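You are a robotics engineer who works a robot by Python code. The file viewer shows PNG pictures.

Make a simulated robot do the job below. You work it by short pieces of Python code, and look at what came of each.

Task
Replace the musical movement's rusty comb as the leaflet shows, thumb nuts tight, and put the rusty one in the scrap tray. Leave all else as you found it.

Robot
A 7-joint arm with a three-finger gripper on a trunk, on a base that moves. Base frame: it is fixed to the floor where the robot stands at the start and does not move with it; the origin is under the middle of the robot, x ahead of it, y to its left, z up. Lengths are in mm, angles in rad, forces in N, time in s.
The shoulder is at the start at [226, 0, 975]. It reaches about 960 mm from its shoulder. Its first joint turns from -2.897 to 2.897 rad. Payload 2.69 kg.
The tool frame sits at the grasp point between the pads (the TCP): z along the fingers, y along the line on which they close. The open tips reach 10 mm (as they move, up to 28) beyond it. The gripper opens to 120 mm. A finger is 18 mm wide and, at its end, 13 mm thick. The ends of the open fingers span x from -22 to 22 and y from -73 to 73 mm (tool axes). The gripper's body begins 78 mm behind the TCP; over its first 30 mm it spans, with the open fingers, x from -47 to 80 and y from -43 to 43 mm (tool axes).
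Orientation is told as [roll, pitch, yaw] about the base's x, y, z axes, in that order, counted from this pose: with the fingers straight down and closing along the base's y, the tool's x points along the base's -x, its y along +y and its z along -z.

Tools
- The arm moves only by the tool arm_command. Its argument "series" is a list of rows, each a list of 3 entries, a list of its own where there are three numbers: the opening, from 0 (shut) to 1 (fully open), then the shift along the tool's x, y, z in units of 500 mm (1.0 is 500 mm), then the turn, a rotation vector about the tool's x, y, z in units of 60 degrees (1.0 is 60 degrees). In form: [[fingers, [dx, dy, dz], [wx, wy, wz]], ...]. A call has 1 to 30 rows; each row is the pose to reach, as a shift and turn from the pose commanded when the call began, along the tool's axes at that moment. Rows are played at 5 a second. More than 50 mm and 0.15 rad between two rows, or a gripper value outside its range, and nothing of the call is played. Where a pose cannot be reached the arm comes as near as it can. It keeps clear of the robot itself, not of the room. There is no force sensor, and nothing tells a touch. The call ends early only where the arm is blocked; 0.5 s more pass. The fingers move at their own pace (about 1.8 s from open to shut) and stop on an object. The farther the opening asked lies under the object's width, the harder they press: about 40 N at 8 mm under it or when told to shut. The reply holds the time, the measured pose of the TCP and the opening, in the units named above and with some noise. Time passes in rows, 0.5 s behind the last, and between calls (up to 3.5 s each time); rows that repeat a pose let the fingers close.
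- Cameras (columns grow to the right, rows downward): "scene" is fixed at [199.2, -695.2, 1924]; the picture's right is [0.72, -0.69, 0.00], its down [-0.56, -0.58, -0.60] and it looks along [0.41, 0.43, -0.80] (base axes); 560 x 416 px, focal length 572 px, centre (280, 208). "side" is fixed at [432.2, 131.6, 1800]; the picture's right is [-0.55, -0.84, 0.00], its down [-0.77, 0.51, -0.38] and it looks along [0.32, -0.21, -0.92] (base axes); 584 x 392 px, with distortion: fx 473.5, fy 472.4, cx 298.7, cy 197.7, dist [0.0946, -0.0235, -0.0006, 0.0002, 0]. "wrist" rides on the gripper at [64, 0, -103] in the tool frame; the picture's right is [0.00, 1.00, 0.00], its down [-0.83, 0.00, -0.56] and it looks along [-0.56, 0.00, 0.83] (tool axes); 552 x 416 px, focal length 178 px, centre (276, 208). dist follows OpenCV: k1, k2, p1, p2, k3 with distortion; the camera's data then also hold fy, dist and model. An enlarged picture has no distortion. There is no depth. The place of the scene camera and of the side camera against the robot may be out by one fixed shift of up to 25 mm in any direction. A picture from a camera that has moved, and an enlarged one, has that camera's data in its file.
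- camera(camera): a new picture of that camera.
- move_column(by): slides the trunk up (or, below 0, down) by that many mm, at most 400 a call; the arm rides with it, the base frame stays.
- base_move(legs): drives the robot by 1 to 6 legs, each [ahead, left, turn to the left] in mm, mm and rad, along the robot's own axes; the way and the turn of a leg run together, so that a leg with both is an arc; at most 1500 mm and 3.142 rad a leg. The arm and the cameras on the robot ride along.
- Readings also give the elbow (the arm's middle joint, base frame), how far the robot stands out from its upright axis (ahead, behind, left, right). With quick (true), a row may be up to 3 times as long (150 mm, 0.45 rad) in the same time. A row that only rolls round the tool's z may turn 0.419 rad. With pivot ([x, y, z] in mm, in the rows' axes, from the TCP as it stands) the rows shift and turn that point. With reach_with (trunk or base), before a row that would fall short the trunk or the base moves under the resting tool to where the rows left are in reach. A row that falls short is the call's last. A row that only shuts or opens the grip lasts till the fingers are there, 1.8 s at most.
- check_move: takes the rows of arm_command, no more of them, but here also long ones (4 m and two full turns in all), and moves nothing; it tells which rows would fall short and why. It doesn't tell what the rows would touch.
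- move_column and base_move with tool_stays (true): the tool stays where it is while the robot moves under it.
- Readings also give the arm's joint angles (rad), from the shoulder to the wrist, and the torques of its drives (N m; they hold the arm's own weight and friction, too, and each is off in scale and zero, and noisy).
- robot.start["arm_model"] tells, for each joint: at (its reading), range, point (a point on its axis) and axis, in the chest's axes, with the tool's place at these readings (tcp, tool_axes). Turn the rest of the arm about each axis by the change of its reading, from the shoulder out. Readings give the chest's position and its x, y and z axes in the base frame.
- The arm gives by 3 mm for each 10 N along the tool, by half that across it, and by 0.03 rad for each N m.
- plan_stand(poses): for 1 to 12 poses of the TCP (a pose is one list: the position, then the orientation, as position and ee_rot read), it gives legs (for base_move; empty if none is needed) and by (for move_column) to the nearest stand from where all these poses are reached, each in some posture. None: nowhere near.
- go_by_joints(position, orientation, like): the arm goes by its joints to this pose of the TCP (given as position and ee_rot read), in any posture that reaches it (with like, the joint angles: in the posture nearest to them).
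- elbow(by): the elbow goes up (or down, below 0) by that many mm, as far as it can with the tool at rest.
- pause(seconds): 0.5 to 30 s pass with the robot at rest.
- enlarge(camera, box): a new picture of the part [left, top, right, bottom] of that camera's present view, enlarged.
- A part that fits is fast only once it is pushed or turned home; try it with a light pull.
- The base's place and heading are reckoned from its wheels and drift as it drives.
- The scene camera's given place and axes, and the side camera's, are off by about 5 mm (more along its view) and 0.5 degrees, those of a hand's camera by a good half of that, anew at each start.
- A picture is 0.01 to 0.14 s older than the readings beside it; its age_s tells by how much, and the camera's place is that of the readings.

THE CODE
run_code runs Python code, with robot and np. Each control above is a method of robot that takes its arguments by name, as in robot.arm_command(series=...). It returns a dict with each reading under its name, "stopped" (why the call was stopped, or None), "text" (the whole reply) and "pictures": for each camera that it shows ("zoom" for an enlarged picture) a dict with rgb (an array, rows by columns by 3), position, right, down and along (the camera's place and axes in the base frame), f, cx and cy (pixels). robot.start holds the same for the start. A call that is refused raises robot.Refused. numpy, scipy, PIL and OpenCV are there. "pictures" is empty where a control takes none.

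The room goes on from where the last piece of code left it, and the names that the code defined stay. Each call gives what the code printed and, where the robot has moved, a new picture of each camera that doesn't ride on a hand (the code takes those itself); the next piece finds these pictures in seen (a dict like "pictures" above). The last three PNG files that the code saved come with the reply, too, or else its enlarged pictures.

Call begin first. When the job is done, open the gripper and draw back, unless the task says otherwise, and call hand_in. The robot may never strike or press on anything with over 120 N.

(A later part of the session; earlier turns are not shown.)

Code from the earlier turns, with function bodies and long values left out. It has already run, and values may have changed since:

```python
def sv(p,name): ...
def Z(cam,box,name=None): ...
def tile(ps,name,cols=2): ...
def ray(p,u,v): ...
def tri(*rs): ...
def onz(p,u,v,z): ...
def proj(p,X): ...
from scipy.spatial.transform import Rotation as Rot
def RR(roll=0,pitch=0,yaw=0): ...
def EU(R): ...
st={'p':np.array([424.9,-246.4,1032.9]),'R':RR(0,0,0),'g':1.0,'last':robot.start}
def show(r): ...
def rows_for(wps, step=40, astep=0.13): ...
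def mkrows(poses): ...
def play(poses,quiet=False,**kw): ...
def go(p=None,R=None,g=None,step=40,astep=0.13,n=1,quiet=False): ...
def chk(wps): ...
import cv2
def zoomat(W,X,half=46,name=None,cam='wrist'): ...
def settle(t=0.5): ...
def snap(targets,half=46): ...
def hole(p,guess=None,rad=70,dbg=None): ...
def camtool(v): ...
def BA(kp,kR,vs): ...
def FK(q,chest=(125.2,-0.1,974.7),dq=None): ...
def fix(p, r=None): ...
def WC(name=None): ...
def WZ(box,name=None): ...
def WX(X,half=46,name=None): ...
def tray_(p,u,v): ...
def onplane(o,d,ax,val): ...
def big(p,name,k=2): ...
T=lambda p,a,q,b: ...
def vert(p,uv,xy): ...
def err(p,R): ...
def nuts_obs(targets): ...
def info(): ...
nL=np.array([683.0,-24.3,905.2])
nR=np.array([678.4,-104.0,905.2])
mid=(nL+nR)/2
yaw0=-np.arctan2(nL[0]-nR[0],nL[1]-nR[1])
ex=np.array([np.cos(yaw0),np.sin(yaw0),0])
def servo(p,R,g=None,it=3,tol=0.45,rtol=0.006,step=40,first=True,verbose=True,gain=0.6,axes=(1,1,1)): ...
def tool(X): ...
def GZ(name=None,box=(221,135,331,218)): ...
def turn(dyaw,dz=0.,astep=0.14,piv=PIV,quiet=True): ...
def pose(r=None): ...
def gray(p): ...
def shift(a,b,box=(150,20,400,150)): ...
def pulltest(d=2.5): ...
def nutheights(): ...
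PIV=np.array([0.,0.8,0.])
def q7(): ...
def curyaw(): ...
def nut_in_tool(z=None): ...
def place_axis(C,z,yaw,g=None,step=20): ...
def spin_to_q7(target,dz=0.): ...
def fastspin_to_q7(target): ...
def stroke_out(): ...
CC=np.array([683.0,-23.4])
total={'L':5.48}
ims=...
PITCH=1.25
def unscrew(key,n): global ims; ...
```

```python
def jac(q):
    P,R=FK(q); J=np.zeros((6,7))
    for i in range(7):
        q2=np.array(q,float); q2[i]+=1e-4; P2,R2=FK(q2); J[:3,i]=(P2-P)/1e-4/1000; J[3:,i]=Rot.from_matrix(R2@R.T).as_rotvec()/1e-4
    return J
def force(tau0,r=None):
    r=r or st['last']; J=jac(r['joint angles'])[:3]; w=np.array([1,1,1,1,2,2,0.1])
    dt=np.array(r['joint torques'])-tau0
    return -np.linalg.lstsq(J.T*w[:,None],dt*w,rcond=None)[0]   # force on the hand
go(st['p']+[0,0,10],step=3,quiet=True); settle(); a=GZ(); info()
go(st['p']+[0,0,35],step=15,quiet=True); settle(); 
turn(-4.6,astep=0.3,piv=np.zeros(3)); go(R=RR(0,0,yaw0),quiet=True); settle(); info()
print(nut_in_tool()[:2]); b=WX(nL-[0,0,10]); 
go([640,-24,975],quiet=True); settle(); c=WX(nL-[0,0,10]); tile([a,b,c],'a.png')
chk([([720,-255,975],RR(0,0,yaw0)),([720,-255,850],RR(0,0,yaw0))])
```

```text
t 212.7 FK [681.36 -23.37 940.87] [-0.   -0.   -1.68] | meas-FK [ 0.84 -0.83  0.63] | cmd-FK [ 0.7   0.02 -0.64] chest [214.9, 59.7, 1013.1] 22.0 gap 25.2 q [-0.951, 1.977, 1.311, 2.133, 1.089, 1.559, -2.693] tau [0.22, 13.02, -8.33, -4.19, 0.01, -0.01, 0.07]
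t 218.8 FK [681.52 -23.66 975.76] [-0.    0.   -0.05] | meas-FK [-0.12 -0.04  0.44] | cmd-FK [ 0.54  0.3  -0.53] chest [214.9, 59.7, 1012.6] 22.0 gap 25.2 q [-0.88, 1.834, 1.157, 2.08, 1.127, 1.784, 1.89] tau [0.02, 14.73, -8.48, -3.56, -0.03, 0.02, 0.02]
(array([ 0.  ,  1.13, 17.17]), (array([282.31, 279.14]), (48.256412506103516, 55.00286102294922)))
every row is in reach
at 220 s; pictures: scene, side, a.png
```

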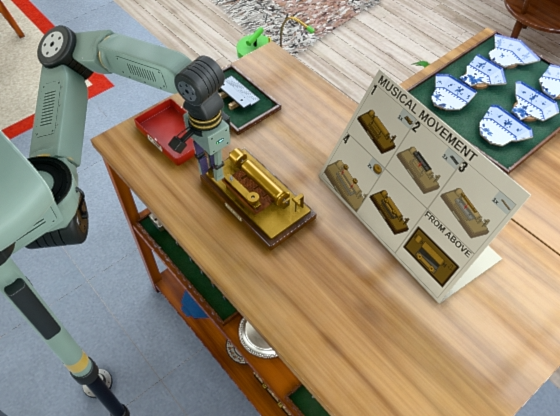

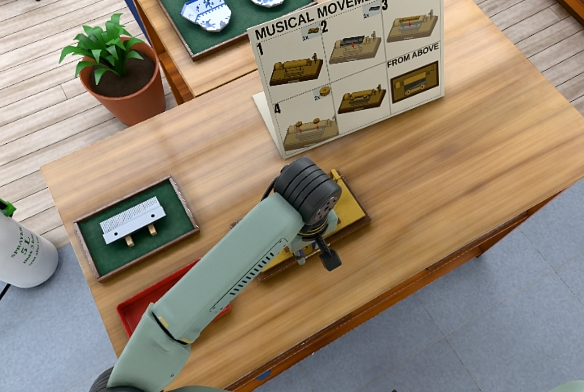

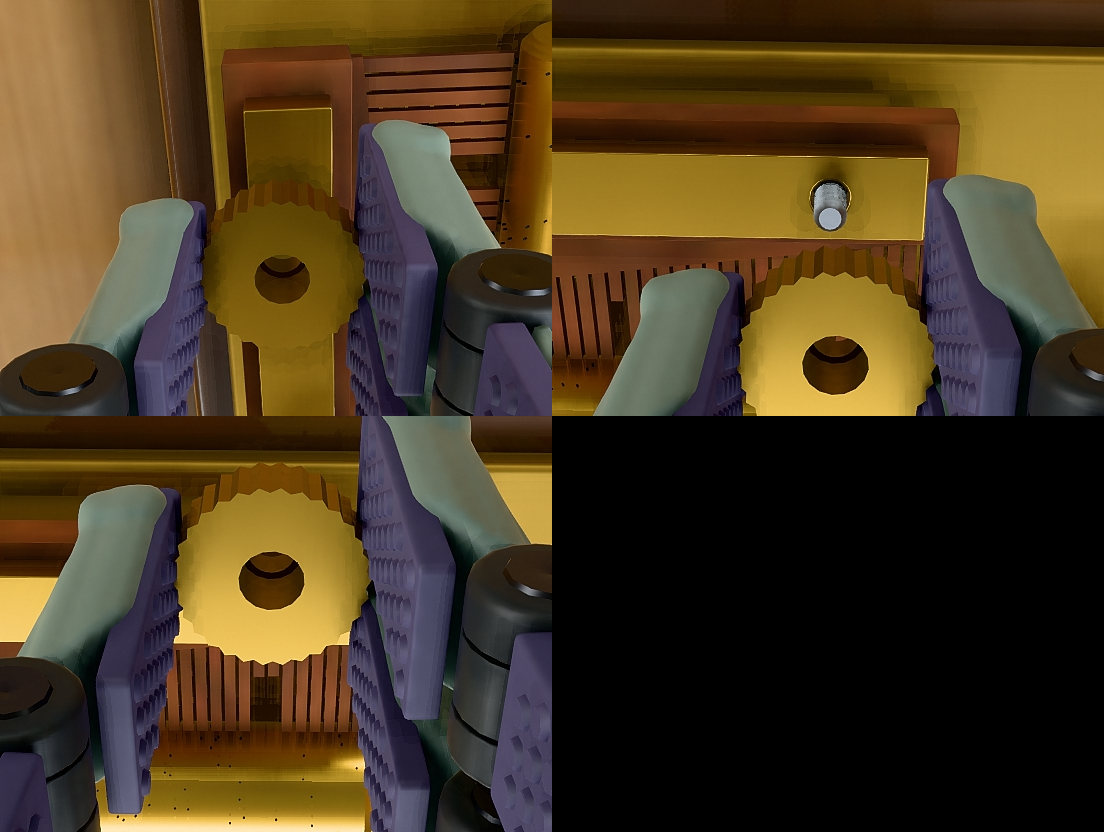

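```python
def tau(): return np.array(st['last']['joint torques'],float)
def descend(zmin,dz=1.5,thr=4.5,verbose=True,latthr=12):
    t0=(tau()+np.array(settle()['joint torques']))/2; lag0=pose()[0][2]-st['p'][2]
    while st['p'][2]>zmin+1e-6:
        r=go(st['p']-[0,0,min(dz,st['p'][2]-zmin)],quiet=True); settle()
        F=force(t0); P=pose()[0]
        if verbose: print(' cmd z %.1f z %.1f lag %.1f'%(st['p'][2],P[2],P[2]-st['p'][2]-lag0),'xy',P[:2],'F',F.round(1))
        if r['stopped'] or F[2]>thr or np.hypot(F[0],F[1])>latthr: return True
    return False
go([720,-265,975],RR(0,0,yaw0),quiet=True); go([720,-265,885],step=25,quiet=True); settle(); W=WC('a.png'); info()
go([720,-265,866],step=6,quiet=True); settle()
print(descend(850))
```

```text
t 223.8 FK [ 720.53 -265.85  886.07] [-0.   -0.   -0.06] | meas-FK [ 0.67 -1.15 -0.27] | cmd-FK [-0.53  0.85 -1.07] chest [215.7, 58.6, 1015.3] 22.0 gap 25.2 q [-0.192, 1.843, 1.539, 1.691, 1.297, 1.567, 1.698] tau [0.32, 18.08, -9.68, -2.53, -0.01, -0.04, 0.05]
 cmd z 864.5 z 865.9 lag 0.4 xy [ 719.77 -265.39] F [-0.1 -0.   0. ]
 cmd z 863.0 z 863.9 lag -0.2 xy [ 718.93 -265.81] F [ 0.  -0.1  0. ]
 cmd z 861.5 z 862.2 lag -0.3 xy [ 719.7 -265.8] F [ 0.  -0.1 -0. ]
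 cmd z 860.0 z 861.4 lag 0.3 xy [ 718.96 -265.81] F [ 0.  -0.2 -0.1]
 cmd z 858.5 z 858.2 lag -1.3 xy [ 718.82 -265.79] F [ 0.1 -0.1 -0.1]
 cmd z 857.0 z 858.0 lag -0.0 xy [ 718.45 -266.61] F [ 0.  -0.1  0. ]
 cmd z 855.5 z 856.7 lag 0.1 xy [ 719.36 -265.35] F [ 0.1 -0.2 -0.2]
 cmd z 854.0 z 854.9 lag -0.1 xy [ 719.02 -265.57] F [ 0.1 -0.1 -0. ]
 cmd z 852.5 z 854.5 lag 1.0 xy [ 719.37 -265.54] F [ 0.1 -0.1 -0.2]
 cmd z 851.0 z 853.3 lag 1.3 xy [ 719.18 -265.81] F [0.5 0.1 2.8]
 cmd z 850.0 z 853.2 lag 2.1 xy [ 719.2  -265.03] F [ 1.6 -1.2  4.7]
True
at 237 s; pictures: scene, side, a.png
```

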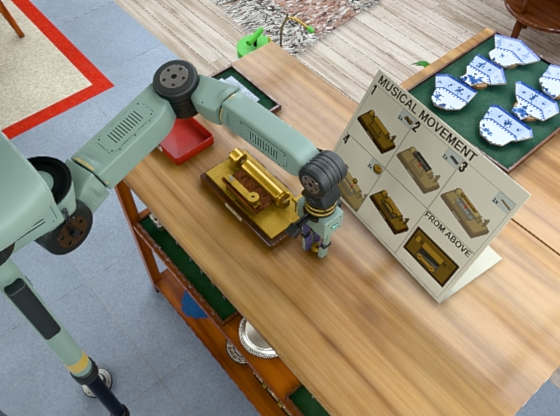

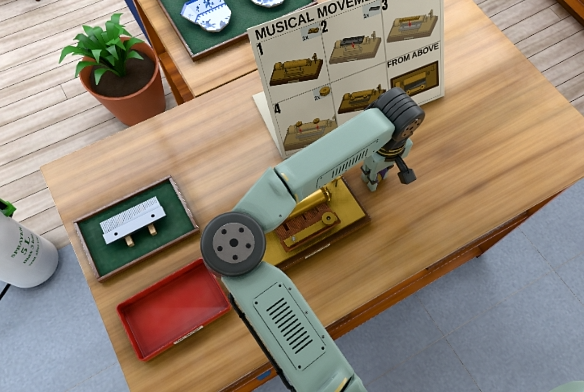

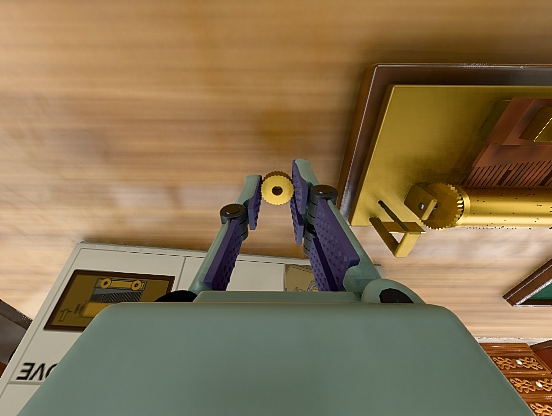

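```python
go(st['p']+[0,0,1.5],quiet=True); park={'L':(st['p'].copy(),pose()[0].copy())}
go(g=42/120,n=2,quiet=True); settle(); a=GZ()
go(st['p']+[0,0,30],step=15,quiet=True); settle(); b=GZ()
go(st['p']+[0,0,95],quiet=True)
CC=np.array([nR[0],nR[1]+0.9])
place_axis(CC,975,-0.8,step=40); spin_to_q7(2.8); place_axis(CC,940,curyaw()); settle(); info()
z=GZ(); h=hole(z,guess=proj(z,nR)); print(onz(z,*h[0],nR[2]))
place_axis(CC,922,curyaw(),step=8); settle(); info(); c=GZ(); print(nut_in_tool(c)[0]); tile([a,b,z,c],'a.png')
```

```text
t 245.8 FK [ 678.01 -102.47  940.38] [-0.   -0.   -1.14] | meas-FK [ 0.29 -0.43 -0.08] | cmd-FK [-0.34 -0.97 -0.38] chest [215.3, 60.6, 1014.8] 22.0 gap 41.8 q [-0.648, 1.768, 1.237, 2.068, 1.232, 1.759, 2.791] tau [0.15, 15.26, -8.83, -2.81, 0.0, 0.01, 0.08]
[ 678.63 -103.73  905.2 ]
t 247.3 FK [ 677.1  -103.46  923.24] [-0.   -0.   -1.14] | meas-FK [ 1.1  -1.14  0.56] | cmd-FK [ 0.58  0.03 -1.24] chest [215.3, 60.6, 1014.8] 22.0 gap 41.8 q [-0.649, 1.745, 1.269, 2.091, 1.265, 1.738, 2.784] tau [0.12, 15.29, -8.87, -2.57, -0.02, 0.01, 0.08]
[ 0.    1.12 15.35]
at 247 s; pictures: scene, side, a.png
```

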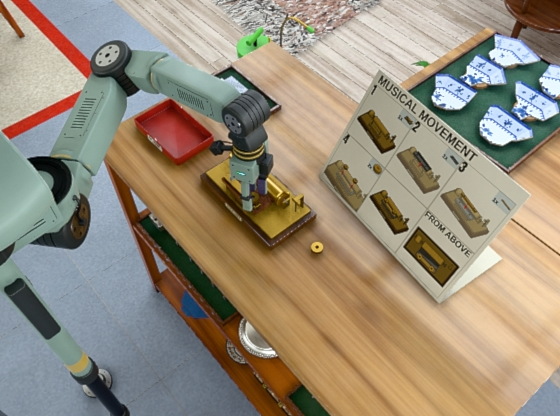

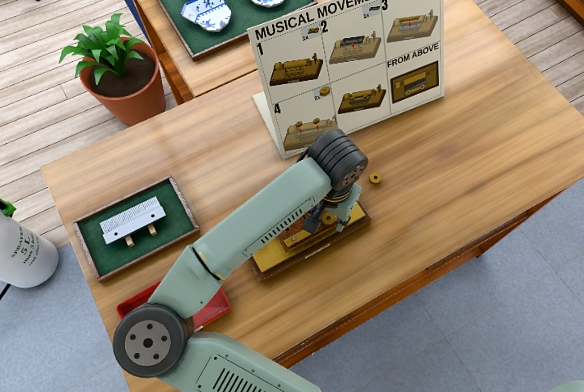

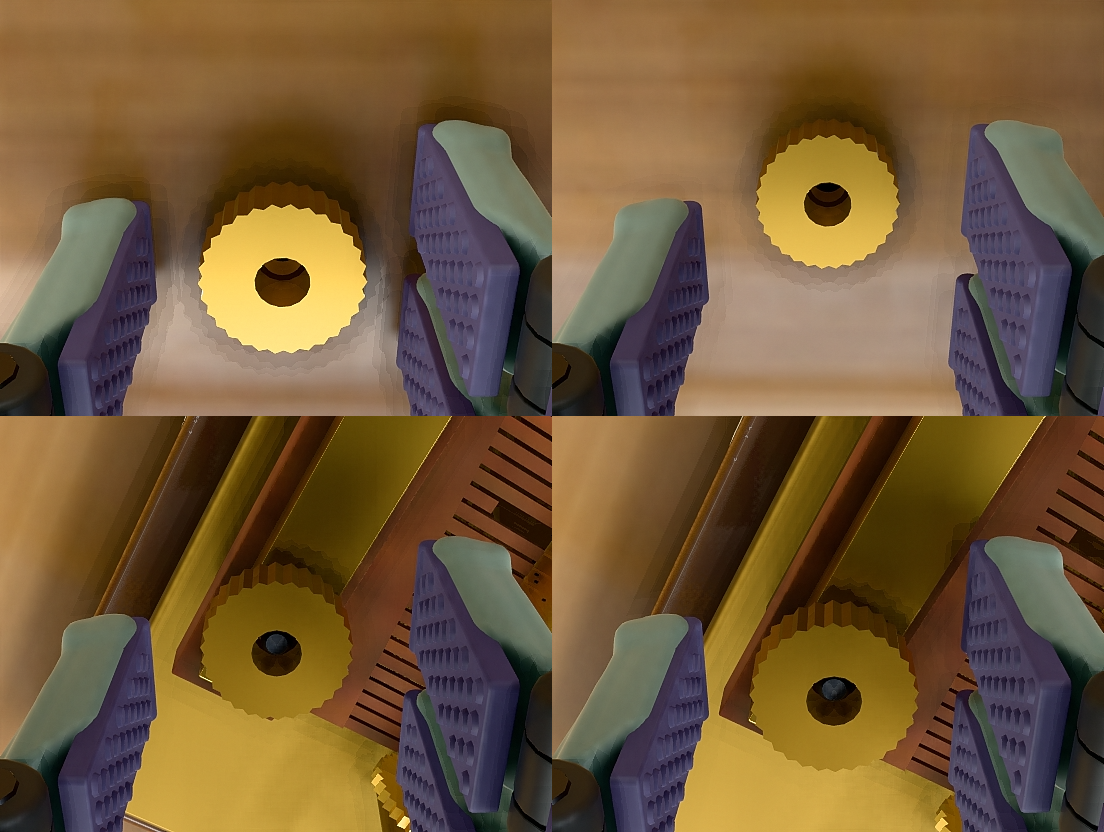

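```python
CC=np.array([678.6,-103.8]); place_axis(CC,922,curyaw()); total['R']=0
free=unscrew('R',3); print(total); tile(ims,'a.png')
```

```text
turn 5.58 gap 25.2 25.2 nut in tool [ 0.    0.74 16.02] [ 0.    0.74 16.04] z 921.58 922.28 cmd z 923.11 tau [0.24, 13.77, -8.59, -3.62, -0.07, -0.02, 0.08]
pull 2.5 dz 0.14 bg shift [-0.01 -0.08  0.99] tau [-0.21, 15.22, -10.43, -4.16, -0.44, 0.75, 0.09]
released z 923.5 total 5.58
turn 5.52 gap 25.2 25.2 nut in tool [ 0.    0.77 15.21] [ 0.    0.75 15.27] z 922.64 923.45 cmd z 924.21 tau [-1.44, 14.69, -8.72, -4.04, 0.17, 1.01, 0.03]
pull 2.5 dz -0.03 bg shift [ 0.22 -0.23  0.99] tau [-0.95, 15.7, -11.13, -4.32, -0.2, 0.87, 0.04]
released z 924.64 total 11.11
turn 5.52 gap 25.1 25.1 nut in tool [ 0.    0.73 15.58] [ 0.    0.75 15.57] z 923.57 925.06 cmd z 925.31 tau [0.13, 13.53, -8.53, -3.73, 0.0, 0.05, 0.14]
pull 2.5 dz 0.46 bg shift [-0.06  0.03  1.  ] tau [0.44, 14.94, -10.78, -3.81, -0.75, 0.31, 0.08]
released z 924.87 total 16.63
{'L': 27.608999999999998, 'R': 16.632}
at 297 s; pictures: scene, side, a.png
```

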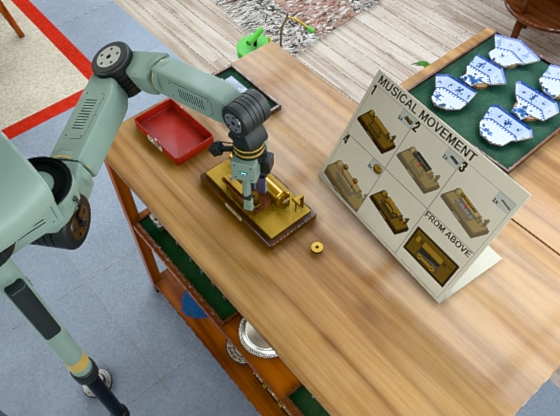

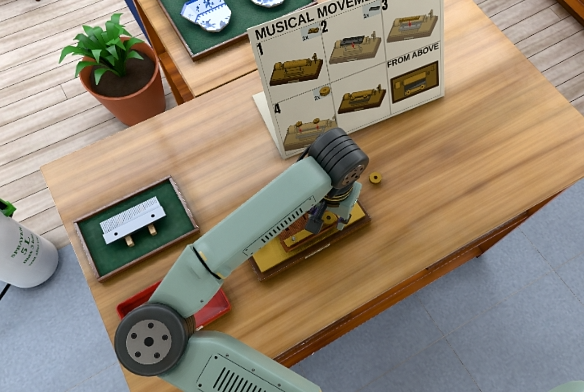

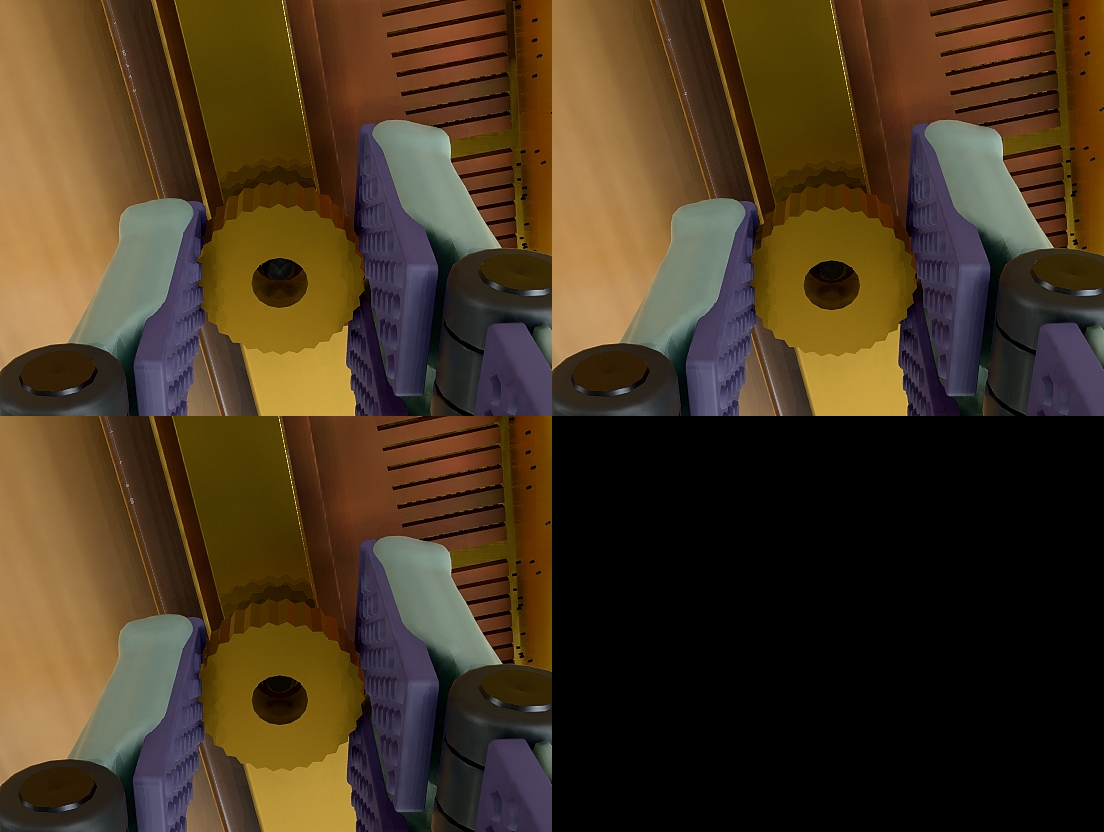

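```python
go(st['p']+[0,0,0.7],quiet=True)
free=unscrew('R',3); print(total,free); tile(ims,'a.png')
```

```text
turn 5.51 gap 25.5 25.0 nut in tool [ 0.    0.72 18.58] [ 0.    0.72 18.5 ] z 926.37 927.74 cmd z 927.11 tau [-1.51, 14.3, -7.92, -3.53, 0.23, 1.0, 0.0]
pull 2.5 dz -0.0 bg shift [ 0.17 -0.64  0.98] tau [-1.5, 15.49, -10.05, -4.76, 0.21, 1.16, 0.06]
released z 927.29 total 22.14
turn 5.53 gap 25.5 25.5 nut in tool [ 0.    0.72 17.85] [ 0.    0.73 17.93] z 926.44 927.29 cmd z 928.2 tau [-0.5, 13.9, -8.18, -3.27, -0.3, 0.69, 0.06]
pull 2.5 dz 3.6 bg shift [ -2.04 -23.97   0.92] tau [-0.37, 14.09, -8.36, -3.37, -0.29, 0.65, 0.06]
free?
{'L': 27.608999999999998, 'R': 27.67} True
at 325 s; pictures: scene, side, a.png
```

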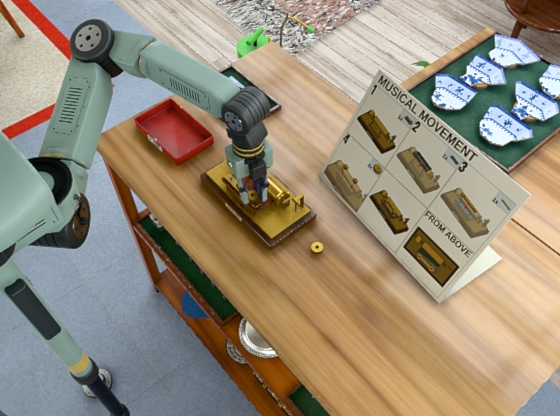

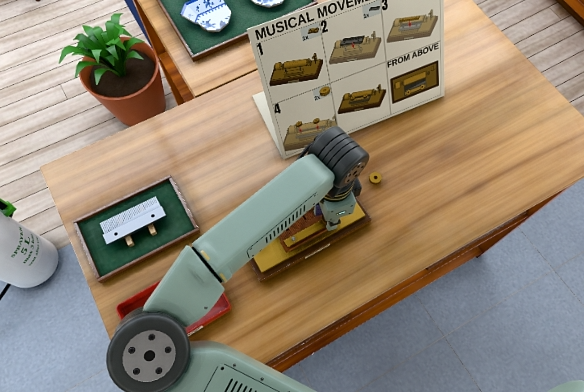

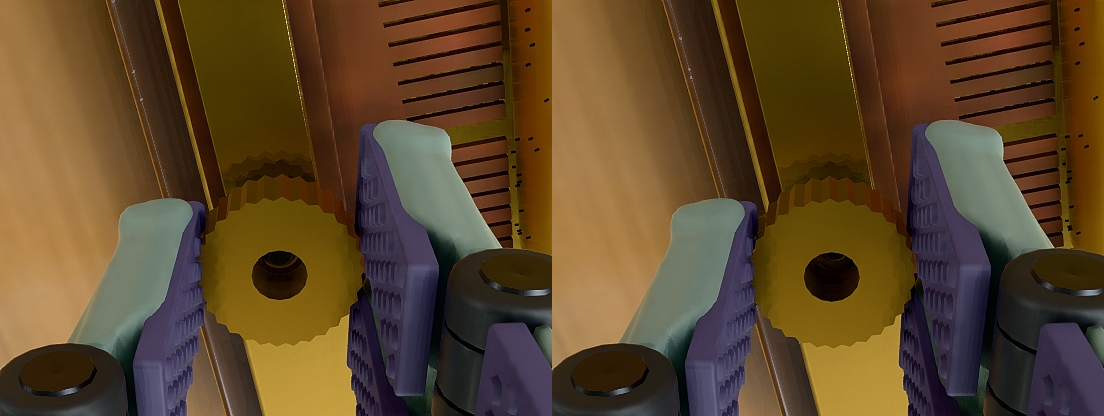

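```python
t0=tau()
go(st['p']+[0,0,5],step=2.5,quiet=True); settle(); print(force(t0)); go(st['p']+[0,0,40],step=12,quiet=True)
turn(-4.4,astep=0.3,piv=np.zeros(3)); go(R=RR(0,0,yaw0),quiet=True); settle(); print(nut_in_tool()[0])
go([716,-335,975],quiet=True); go([716,-335,885],step=25,quiet=True); go([716,-335,860],step=6,quiet=True); settle()
print(descend(848,thr=2.5))
go(st['p']+[0,0,1.0],quiet=True); park['R']=(st['p'].copy(),pose()[0].copy())
go(g=42/120,n=2,quiet=True); settle(); a=GZ()
go(st['p']+[0,0,30],step=15,quiet=True); go(st['p']+[0,0,95],quiet=True); settle(); W=WC(); tile([a,W],'a.png')
```

```text
[-1.75  2.52  0.56]
[ 0.    0.72 17.93]
 cmd z 858.5 z 858.5 lag 0.9 xy [ 715.18 -334.81] F [ 0. -0.  0.]
 cmd z 857.0 z 857.3 lag 1.2 xy [ 715.5  -334.81] F [ 0.1  0.  -0. ]
 cmd z 855.5 z 855.8 lag 1.2 xy [ 715.11 -334.81] F [ 0.1 -0.2 -0.3]
 cmd z 854.0 z 853.9 lag 0.8 xy [ 715.19 -335.05] F [0.1 0.1 0.5]
 cmd z 852.5 z 853.0 lag 1.5 xy [ 715.59 -335.28] F [ 0.2 -0.1  1. ]
 cmd z 851.0 z 853.0 lag 3.0 xy [ 715.59 -335.28] F [0.3 0.1 2.8]
True
at 348 s; pictures: scene, side, a.png
```

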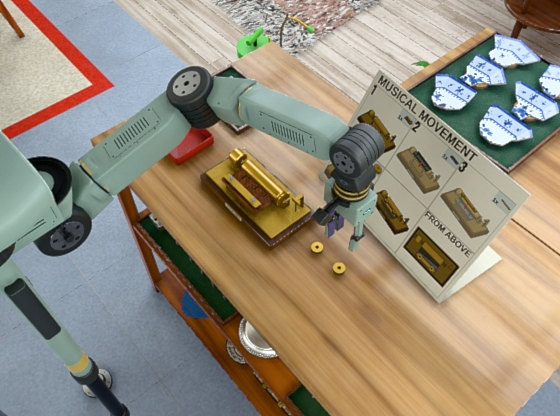

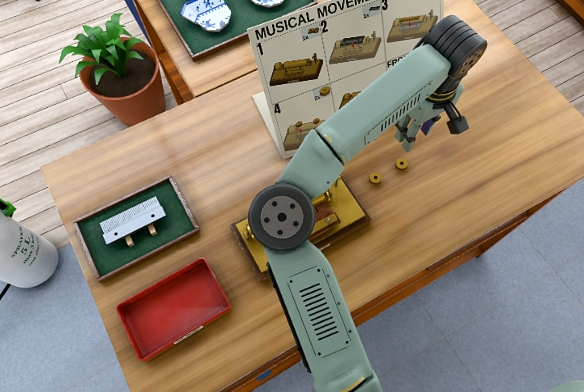

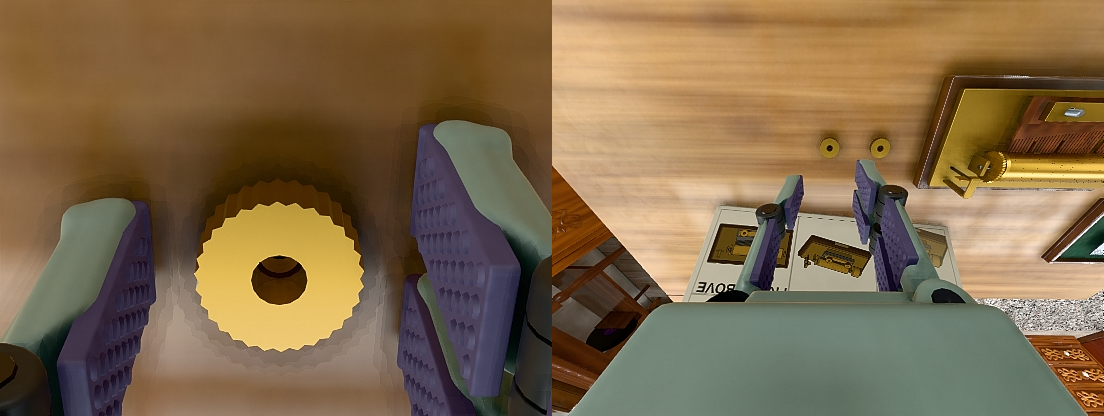

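```python
YB=yaw0+np.pi/2; RB=RR(0,0,YB)
def at(c,z,R=RB,off=(0,0.7,0)): return np.array([c[0],c[1],z])-R@np.array(off,float)
go(at(mid,985),RB,g=21/120,quiet=True); go(at(mid,935),step=20,quiet=True); servo(at(mid,925),RB,step=10); info()
a=WX(nR-[0,0,12]); b=WX(nL-[0,0,12]); c=WZ([186,80,366,260]); tile([a,b,c],'a.png')
```

```text
e [ 1.22 -0.54  0.39] w [-2.5  0.1  1.6]
  e [0.16 0.12 0.07] w [-0.9  0.3 -0. ]
t 354.8 FK [681.24 -64.31 924.93] [-0.   -0.    1.51] | meas-FK [ 0.26 -1.29  0.57] | cmd-FK [ 0.89 -0.2   0.31] chest [215.9, 58.6, 1014.2] 22.0 gap 21.0 q [-0.801, 1.878, 1.321, 2.122, 1.18, 1.614, 0.26] tau [0.15, 13.81, -8.59, -3.41, -0.04, -0.02, 0.06]
at 355 s; pictures: scene, side, a.png
```

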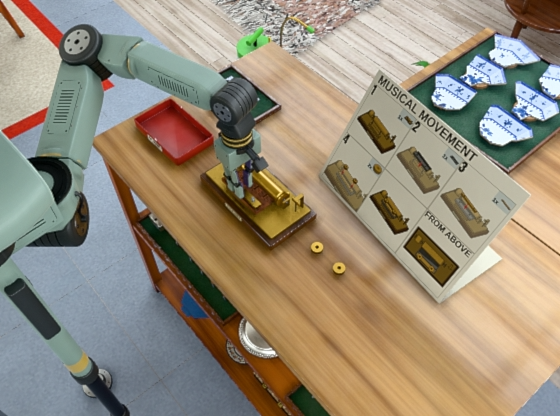

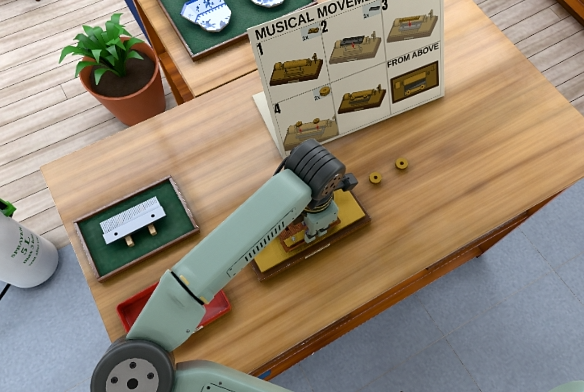

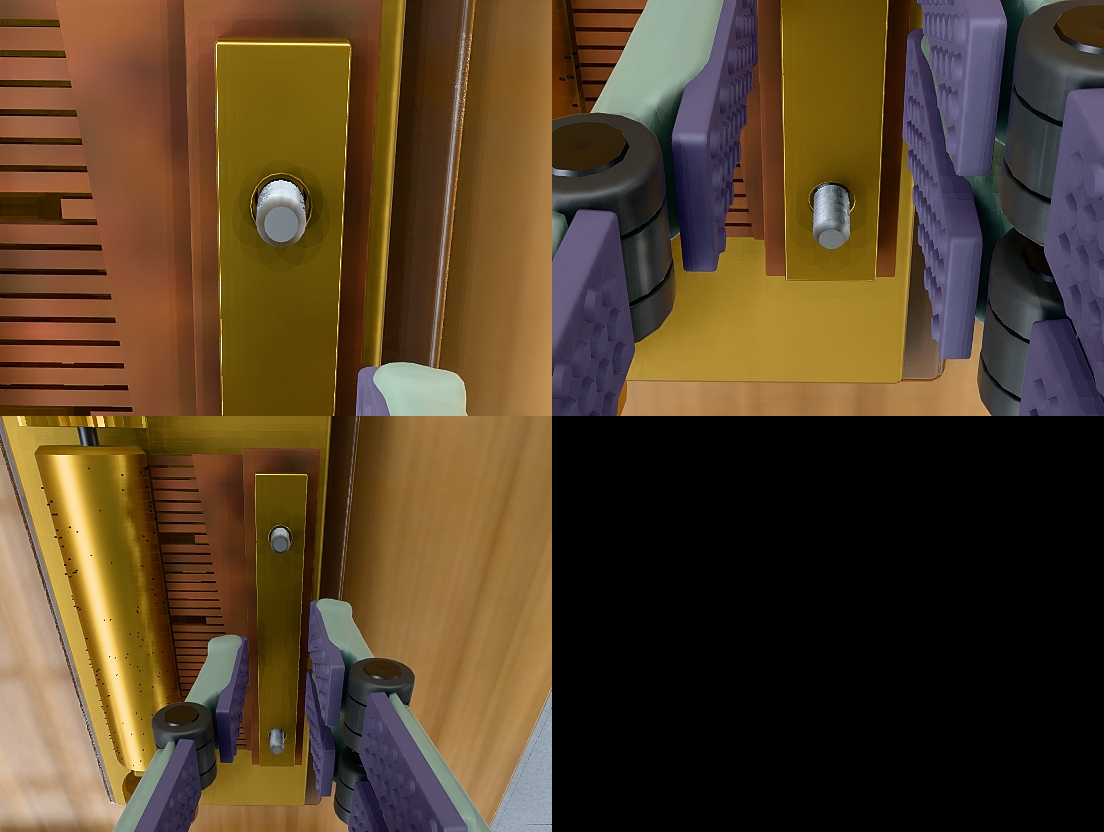

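```python
def pair_in_tool(pa,ua,pb,ub,D=80.):
    oa,da=tray_(pa,*ua); ob,db=tray_(pb,*ub)
    A=da/da[2];B=db/db[2]; t=D/np.linalg.norm(A-B); return oa+A*t,ob+B*t
sa,sb=pair_in_tool(a,(282,223),b,(279,239)); print(sa,sb); P,R=pose(); print(P+R@sa,P+R@sb)
print('bar corners',[onplane(*tray_(a,*uv),2,sa[2]+9.7) for uv in [(216,41),(351,41)]],[onplane(*tray_(b,*uv),2,sa[2]+9.7) for uv in [(234,280),(323,280)]])
go(st['p']+[0,0,-4],quiet=True); print(descend(905,thr=2.0))
c=WZ([186,80,366,260],'a.png')
```

```text
[39.7   1.08 24.32] [-40.3    0.92  24.32]
[ 677.89 -103.87  900.57] [682.65 -24.01 900.65]
bar corners [array([57.54, -6.87, 34.02]), array([57.7 ,  8.75, 34.02])] [array([-57.56,  -6.84,  34.02]), array([-57.25,   8.71,  34.02])]
 cmd z 919.7 z 919.7 lag 0.7 xy [681.02 -64.26] F [ 0.1 -0.2  0.1]
 cmd z 918.2 z 918.1 lag 0.6 xy [681.34 -64.51] F [ 0.1 -0.1 -0. ]
 cmd z 916.7 z 916.1 lag 0.1 xy [682.1  -64.66] F [ 0.1 -0.2 -0.2]
 cmd z 915.2 z 914.9 lag 0.5 xy [681.89 -64.97] F [ 0.2 -0.1  0. ]
 cmd z 913.7 z 913.4 lag 0.5 xy [681.93 -64.5 ] F [ 0.2 -0.1 -0.1]
 cmd z 912.2 z 912.4 lag 0.9 xy [681.52 -64.61] F [ 0.2 -0.1  0.1]
 cmd z 910.7 z 911.4 lag 1.5 xy [681.82 -64.68] F [0.3 0.1 2. ]
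True
at 363 s; pictures: scene, side, a.png
```

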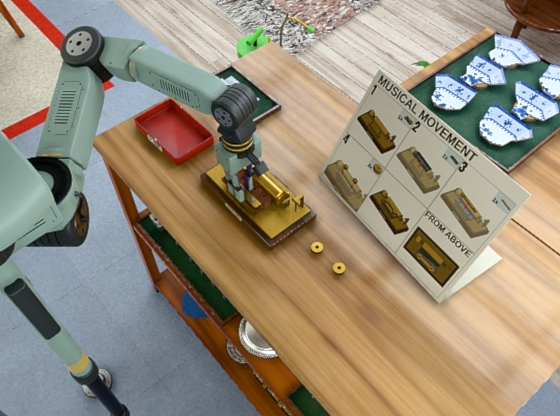

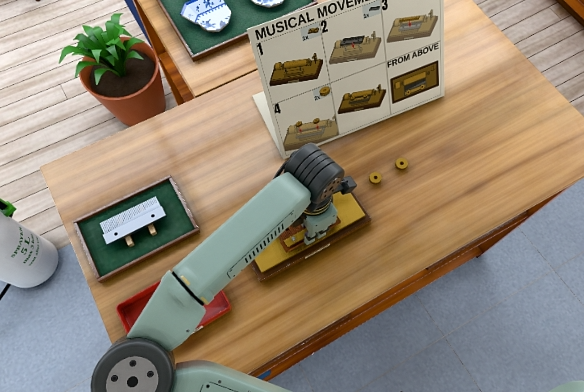

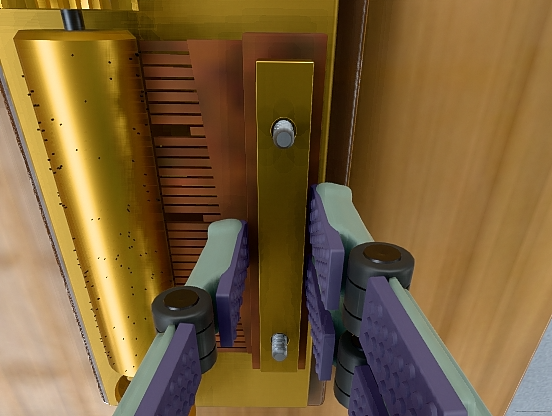

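```python
TIP=27.5
def ascend(dz_total,dz=3,thr=8,t0=None):
    if t0 is None: t0=(tau()+np.array(settle()['joint torques']))/2
    for i in range(int(round(dz_total/dz))):
        r=go(st['p']+[0,0,dz],quiet=True); settle(); F=force(t0); P=pose()[0]
        print(' cmd z %.1f z %.1f'%(st['p'][2],P[2]),'xy',P[:2],'F',F.round(1),'gap',r['finger_gap'])
        if r['stopped'] or F[2]<-thr or np.hypot(F[0],F[1])>15: return True
    return False
go(st['p']+[-0.3,0,1.6],quiet=True); settle(); t0=tau()
go(g=0,n=2,quiet=True); settle(); info(); print(force(t0))
barA=WX(nR-[0,0,12]); barB=WX(nL-[0,0,12]); bar_pose=(st['p'].copy(),st['R'].copy(),pose())
print(ascend(15,t0=t0))
a=WX(nR-[0,0,0]); b=WX(nL-[0,0,0]); tile([barA,barB,a,b],'a.png')
```

```text
t 365.6 FK [681.35 -64.58 911.92] [ 0.   -0.    1.51] | meas-FK [-0.65 -0.52  0.28] | cmd-FK [0.48 0.07 0.41] chest [215.8, 58.6, 1014.2] 22.0 gap 16.0 q [-0.799, 1.864, 1.347, 2.135, 1.204, 1.597, 0.26] tau [-0.18, 14.32, -8.81, -4.13, 0.6, -0.22, -0.02]
[-2.91  0.23  0.05]
 cmd z 915.3 z 914.2 xy [681.64 -64.64] F [-2.9  0.7 -1.8] gap 16.0
 cmd z 918.3 z 918.0 xy [680.91 -64.93] F [-1.   0.2 -0.7] gap 16.0
 cmd z 921.3 z 920.8 xy [680.48 -65.16] F [-0.2  0.1 -0.6] gap 16.0
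 cmd z 924.3 z 923.5 xy [681.45 -64.84] F [-0.4  0.  -1.3] gap 16.0
 cmd z 927.3 z 926.8 xy [681.4  -64.37] F [-0.7  0.3 -0.3] gap 16.0
False
at 371 s; pictures: scene, side, a.png
```

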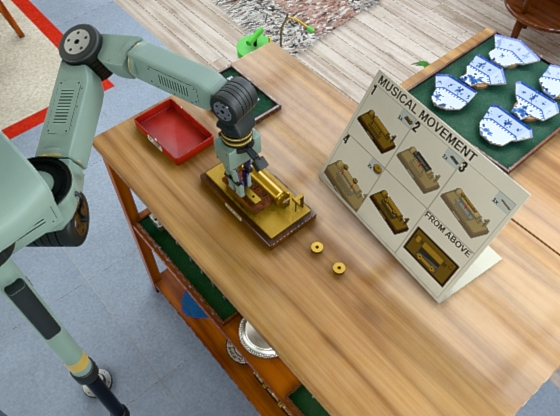

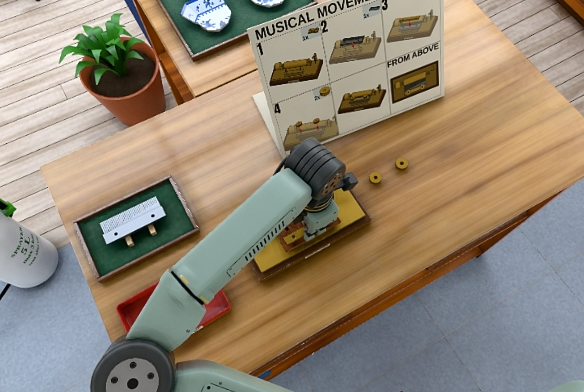

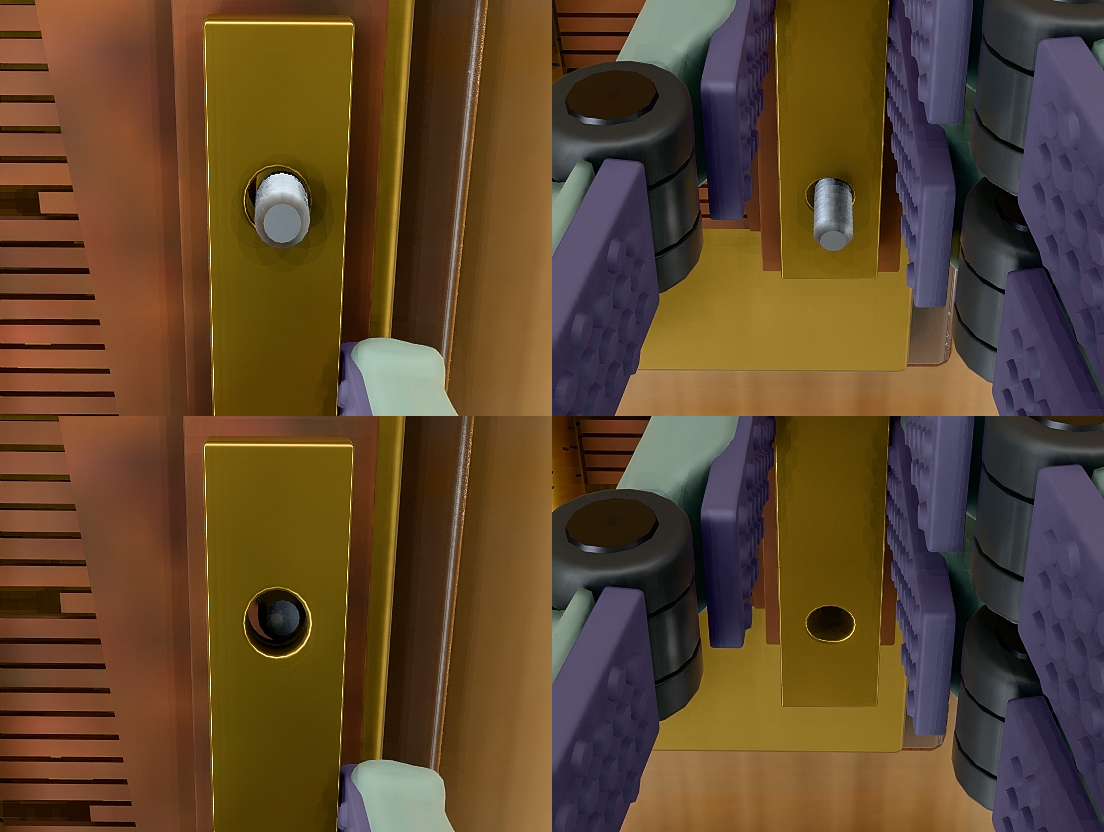

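```python
print(pair_in_tool(a,(278,206),b,(279,208)))
print(ascend(6,t0=t0)); go(st['p']+[0,0,50],step=15,quiet=True)
chk([([640,-300,975],RB),([640,-300,850],RB)])
go([640,-300,975],quiet=True); go([640,-300,880],step=25,quiet=True); go([640,-300,857],step=6,quiet=True); settle()
print(descend(845,thr=2.5)); a=GZ(box=(186,80,366,260),name='a.png')
```

```text
(array([39.89,  0.62, 21.39]), array([-40.11,   0.95,  21.39]))
 cmd z 930.3 z 930.2 xy [681.29 -64.36] F [-0.3  0.1 -0.5] gap 16.0
 cmd z 933.3 z 933.7 xy [681.3  -64.24] F [-0.3  0.1 -0.7] gap 16.0
False
every row is in reach
 cmd z 855.5 z 855.8 lag 0.2 xy [ 639.12 -299.92] F [-0.   0.  -0.2]
 cmd z 854.0 z 854.8 lag 0.7 xy [ 638.67 -300.37] F [-0.1  0.  -0. ]
 cmd z 852.5 z 853.2 lag 0.6 xy [ 639.64 -300.08] F [-0.  -0.  -0.1]
 cmd z 851.0 z 851.0 lag -0.2 xy [ 638.78 -300.06] F [ 0.1 -0.   0.1]
 cmd z 849.5 z 849.2 lag -0.4 xy [ 639.34 -299.74] F [-0.  -0.1 -0.2]
 cmd z 848.0 z 848.3 lag 0.2 xy [ 639.14 -300.46] F [ 0.2 -0.1  1.2]
 cmd z 846.5 z 848.3 lag 1.6 xy [ 638.98 -300.48] F [0.2 0.3 3.9]
True
at 386 s; pictures: scene, side, a.png
```

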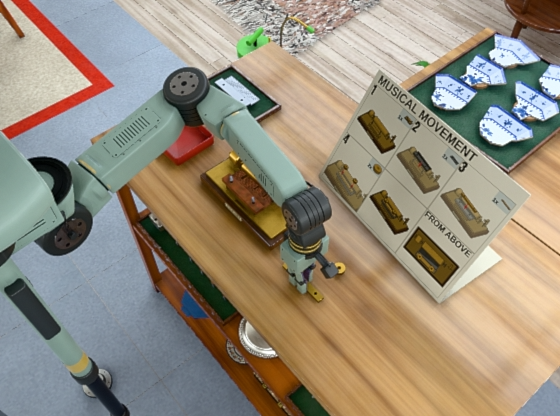

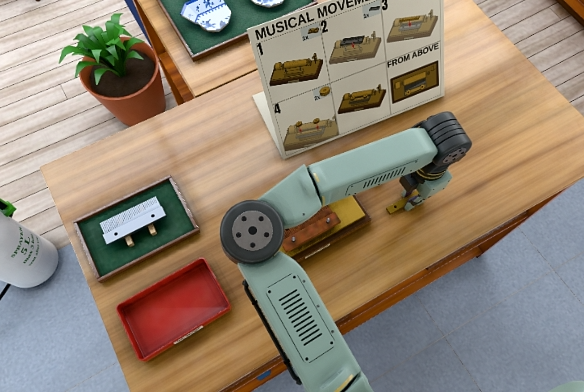

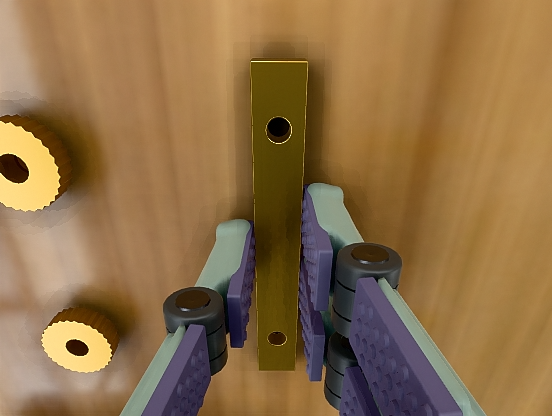

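```python
go(st['p']+[0,0,1.5],quiet=True); park['bar']=(st['p'].copy(),pose()[0].copy())
go(g=28/120,n=2,quiet=True); go(st['p']+[0,0,20],step=10,quiet=True); go(st['p']+[0,0,110],quiet=True)
go([700,-66,975],RR(0,0,yaw0+np.pi),g=1.0,quiet=True); go([715,-66,950],quiet=True); settle(); info()
K1=WX(nL-[0,0,22]+8*ex); K1r=WX(nR-[0,0,22]+8*ex)
go(at(mid,975),RB,quiet=True); go(g=32/120,n=2,quiet=True); go(at(mid,935),step=20,quiet=True); servo(at(mid,922),RB,step=10)
a=WX(nR-[0,0,14]); b=WX(nL-[0,0,14]); tile([K1,K1r,a,b],'a.png')
```

```text
t 393.2 FK [714.59 -66.38 950.53] [-0.   -0.    3.08] | meas-FK [-1.09 -1.12 -0.13] | cmd-FK [ 0.41  0.38 -0.53] chest [216.3, 60.0, 1013.7] 22.0 gap 119.9 q [-0.761, 1.915, 1.319, 1.983, 1.154, 1.653, -1.22] tau [0.14, 15.03, -8.95, -3.34, -0.03, -0.08, 0.05]
  e [ 0.46 -0.23  0.38] w [-2.  -2.1  4.7]
  e [ 0.46 -0.23  0.33] w [-2.  -2.1  4.7]
  e [0.4  0.26 0.11] w [ 7.   3.7 -4.3]
  e [ 0.1  -0.06 -0.54] w [-0.9 -1.4 -5.5]
at 403 s; pictures: scene, side, a.png
```

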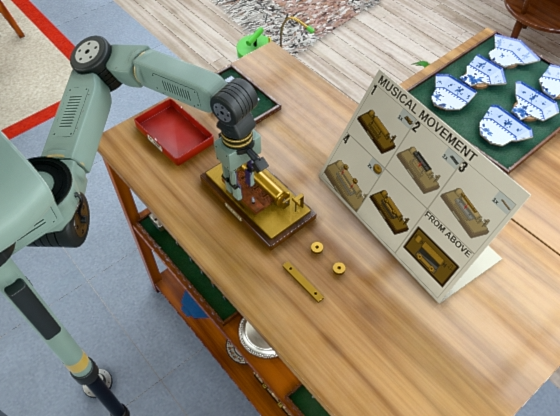

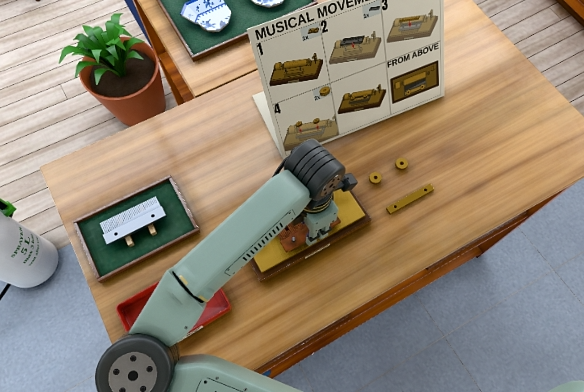

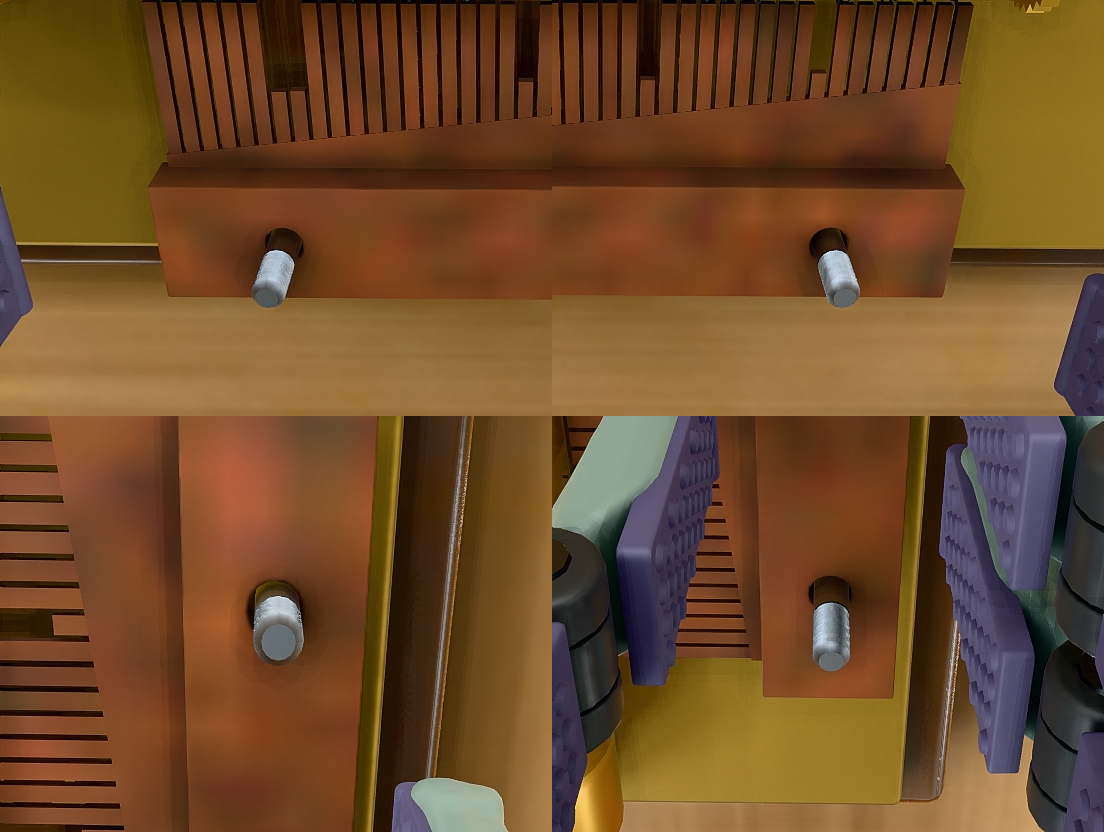

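```python
print(pair_in_tool(a,(279,226),b,(279,243)))
ct=onz(K1,149,187,883.5); print(ct,vert(K1,(162,163),ct))
go(st['p']+[0,0,-11],step=5,quiet=True); hit=descend(901.5,thr=1.8); print(hit); print(pose()[0])
```

```text
(array([39.54,  1.43, 23.52]), array([-40.46,   0.93,  23.52]))
[696.43  -2.19 883.5 ] [696.61  -1.98 873.81]
 cmd z 910.0 z 910.2 lag 0.9 xy [682.44 -64.75] F [ 0.1 -0.  -0.7]
 cmd z 908.5 z 908.4 lag 0.6 xy [682.42 -64.56] F [ 0.3  0.  -1.1]
 cmd z 907.0 z 906.7 lag 0.3 xy [681.88 -64.54] F [ 0.2 -0.  -0.9]
 cmd z 905.5 z 903.7 lag -1.1 xy [681.77 -64.69] F [ 0.2  0.  -1.1]
 cmd z 904.0 z 903.0 lag -0.4 xy [681.39 -64.69] F [ 0.2  0.  -0.7]
 cmd z 902.5 z 902.3 lag 0.5 xy [681.55 -65.12] F [ 0.3 -0.1  0.5]
 cmd z 901.5 z 902.1 lag 1.2 xy [681.62 -64.38] F [ 0.7 -0.5  2. ]
True
[681.62 -64.38 902.06]
at 411 s; pictures: scene, side
```

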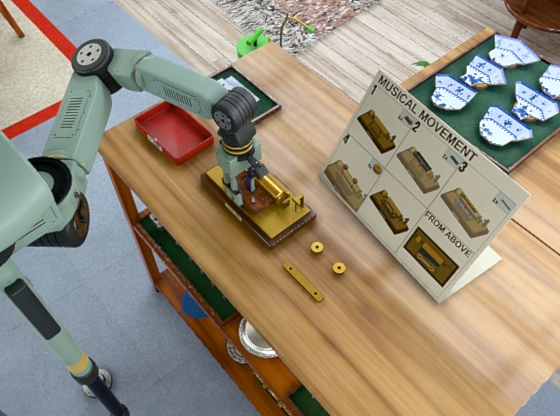

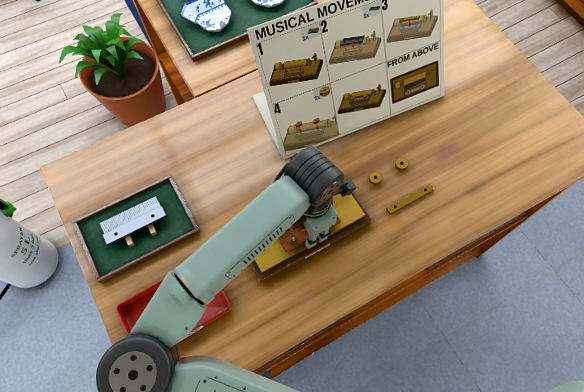

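```python
go(st['p']+[-0.8,0,2.3],quiet=True); settle(); t0=tau(); info()
go(g=0,n=2,quiet=True); settle(); info(); print(force(t0))
cA=WX(nR-[0,0,14]); cB=WX(nL-[0,0,14]); comb_pose=(st['p'].copy(),st['R'].copy(),pose())
print(ascend(21,t0=t0))
a=WX(nR-[0,0,0]); b=WX(nL-[0,0,0]); tile([cA,cB,a,b],'a.png')
```

```text
t 412.2 FK [681.32 -63.86 903.04] [-0.    0.    1.52] | meas-FK [ 0.38 -1.04  0.46] | cmd-FK [ 0.07 -0.45  0.76] chest [215.8, 58.4, 1012.7] 22.0 gap 32.5 q [-0.775, 1.747, 1.307, 2.145, 1.278, 1.691, 0.213] tau [0.22, 14.5, -8.74, -2.65, -0.05, -0.02, 0.07]
t 413.9 FK [681.32 -63.86 903.04] [-0.    0.    1.52] | meas-FK [ 0.38 -1.04  0.46] | cmd-FK [ 0.07 -0.45  0.76] chest [215.8, 58.4, 1012.7] 22.0 gap 24.0 q [-0.775, 1.747, 1.307, 2.145, 1.278, 1.691, 0.213] tau [0.06, 14.46, -8.8, -2.44, 0.0, -0.02, 0.05]
[ 0.02 -0.13  0.01]
 cmd z 906.8 z 905.3 xy [680.66 -63.25] F [-0.2  0.  -3. ] gap 24.0
 cmd z 909.8 z 908.0 xy [680.69 -63.45] F [-0.5 -0.  -2.6] gap 24.0
 cmd z 912.8 z 911.4 xy [681.08 -64.09] F [-2.7  0.8 -3.6] gap 24.0
 cmd z 915.8 z 914.2 xy [680.39 -64.57] F [-1.3  0.1 -3. ] gap 24.0
 cmd z 918.8 z 917.4 xy [681.13 -63.75] F [-3.5  0.9 -4. ] gap 24.0
 cmd z 921.8 z 920.4 xy [680.77 -63.67] F [-1.2 -0.2 -2.9] gap 24.0
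 cmd z 924.8 z 923.0 xy [680.93 -63.69] F [-0.9 -0.  -2.8] gap 24.0
False
at 421 s; pictures: scene, side, a.png
```

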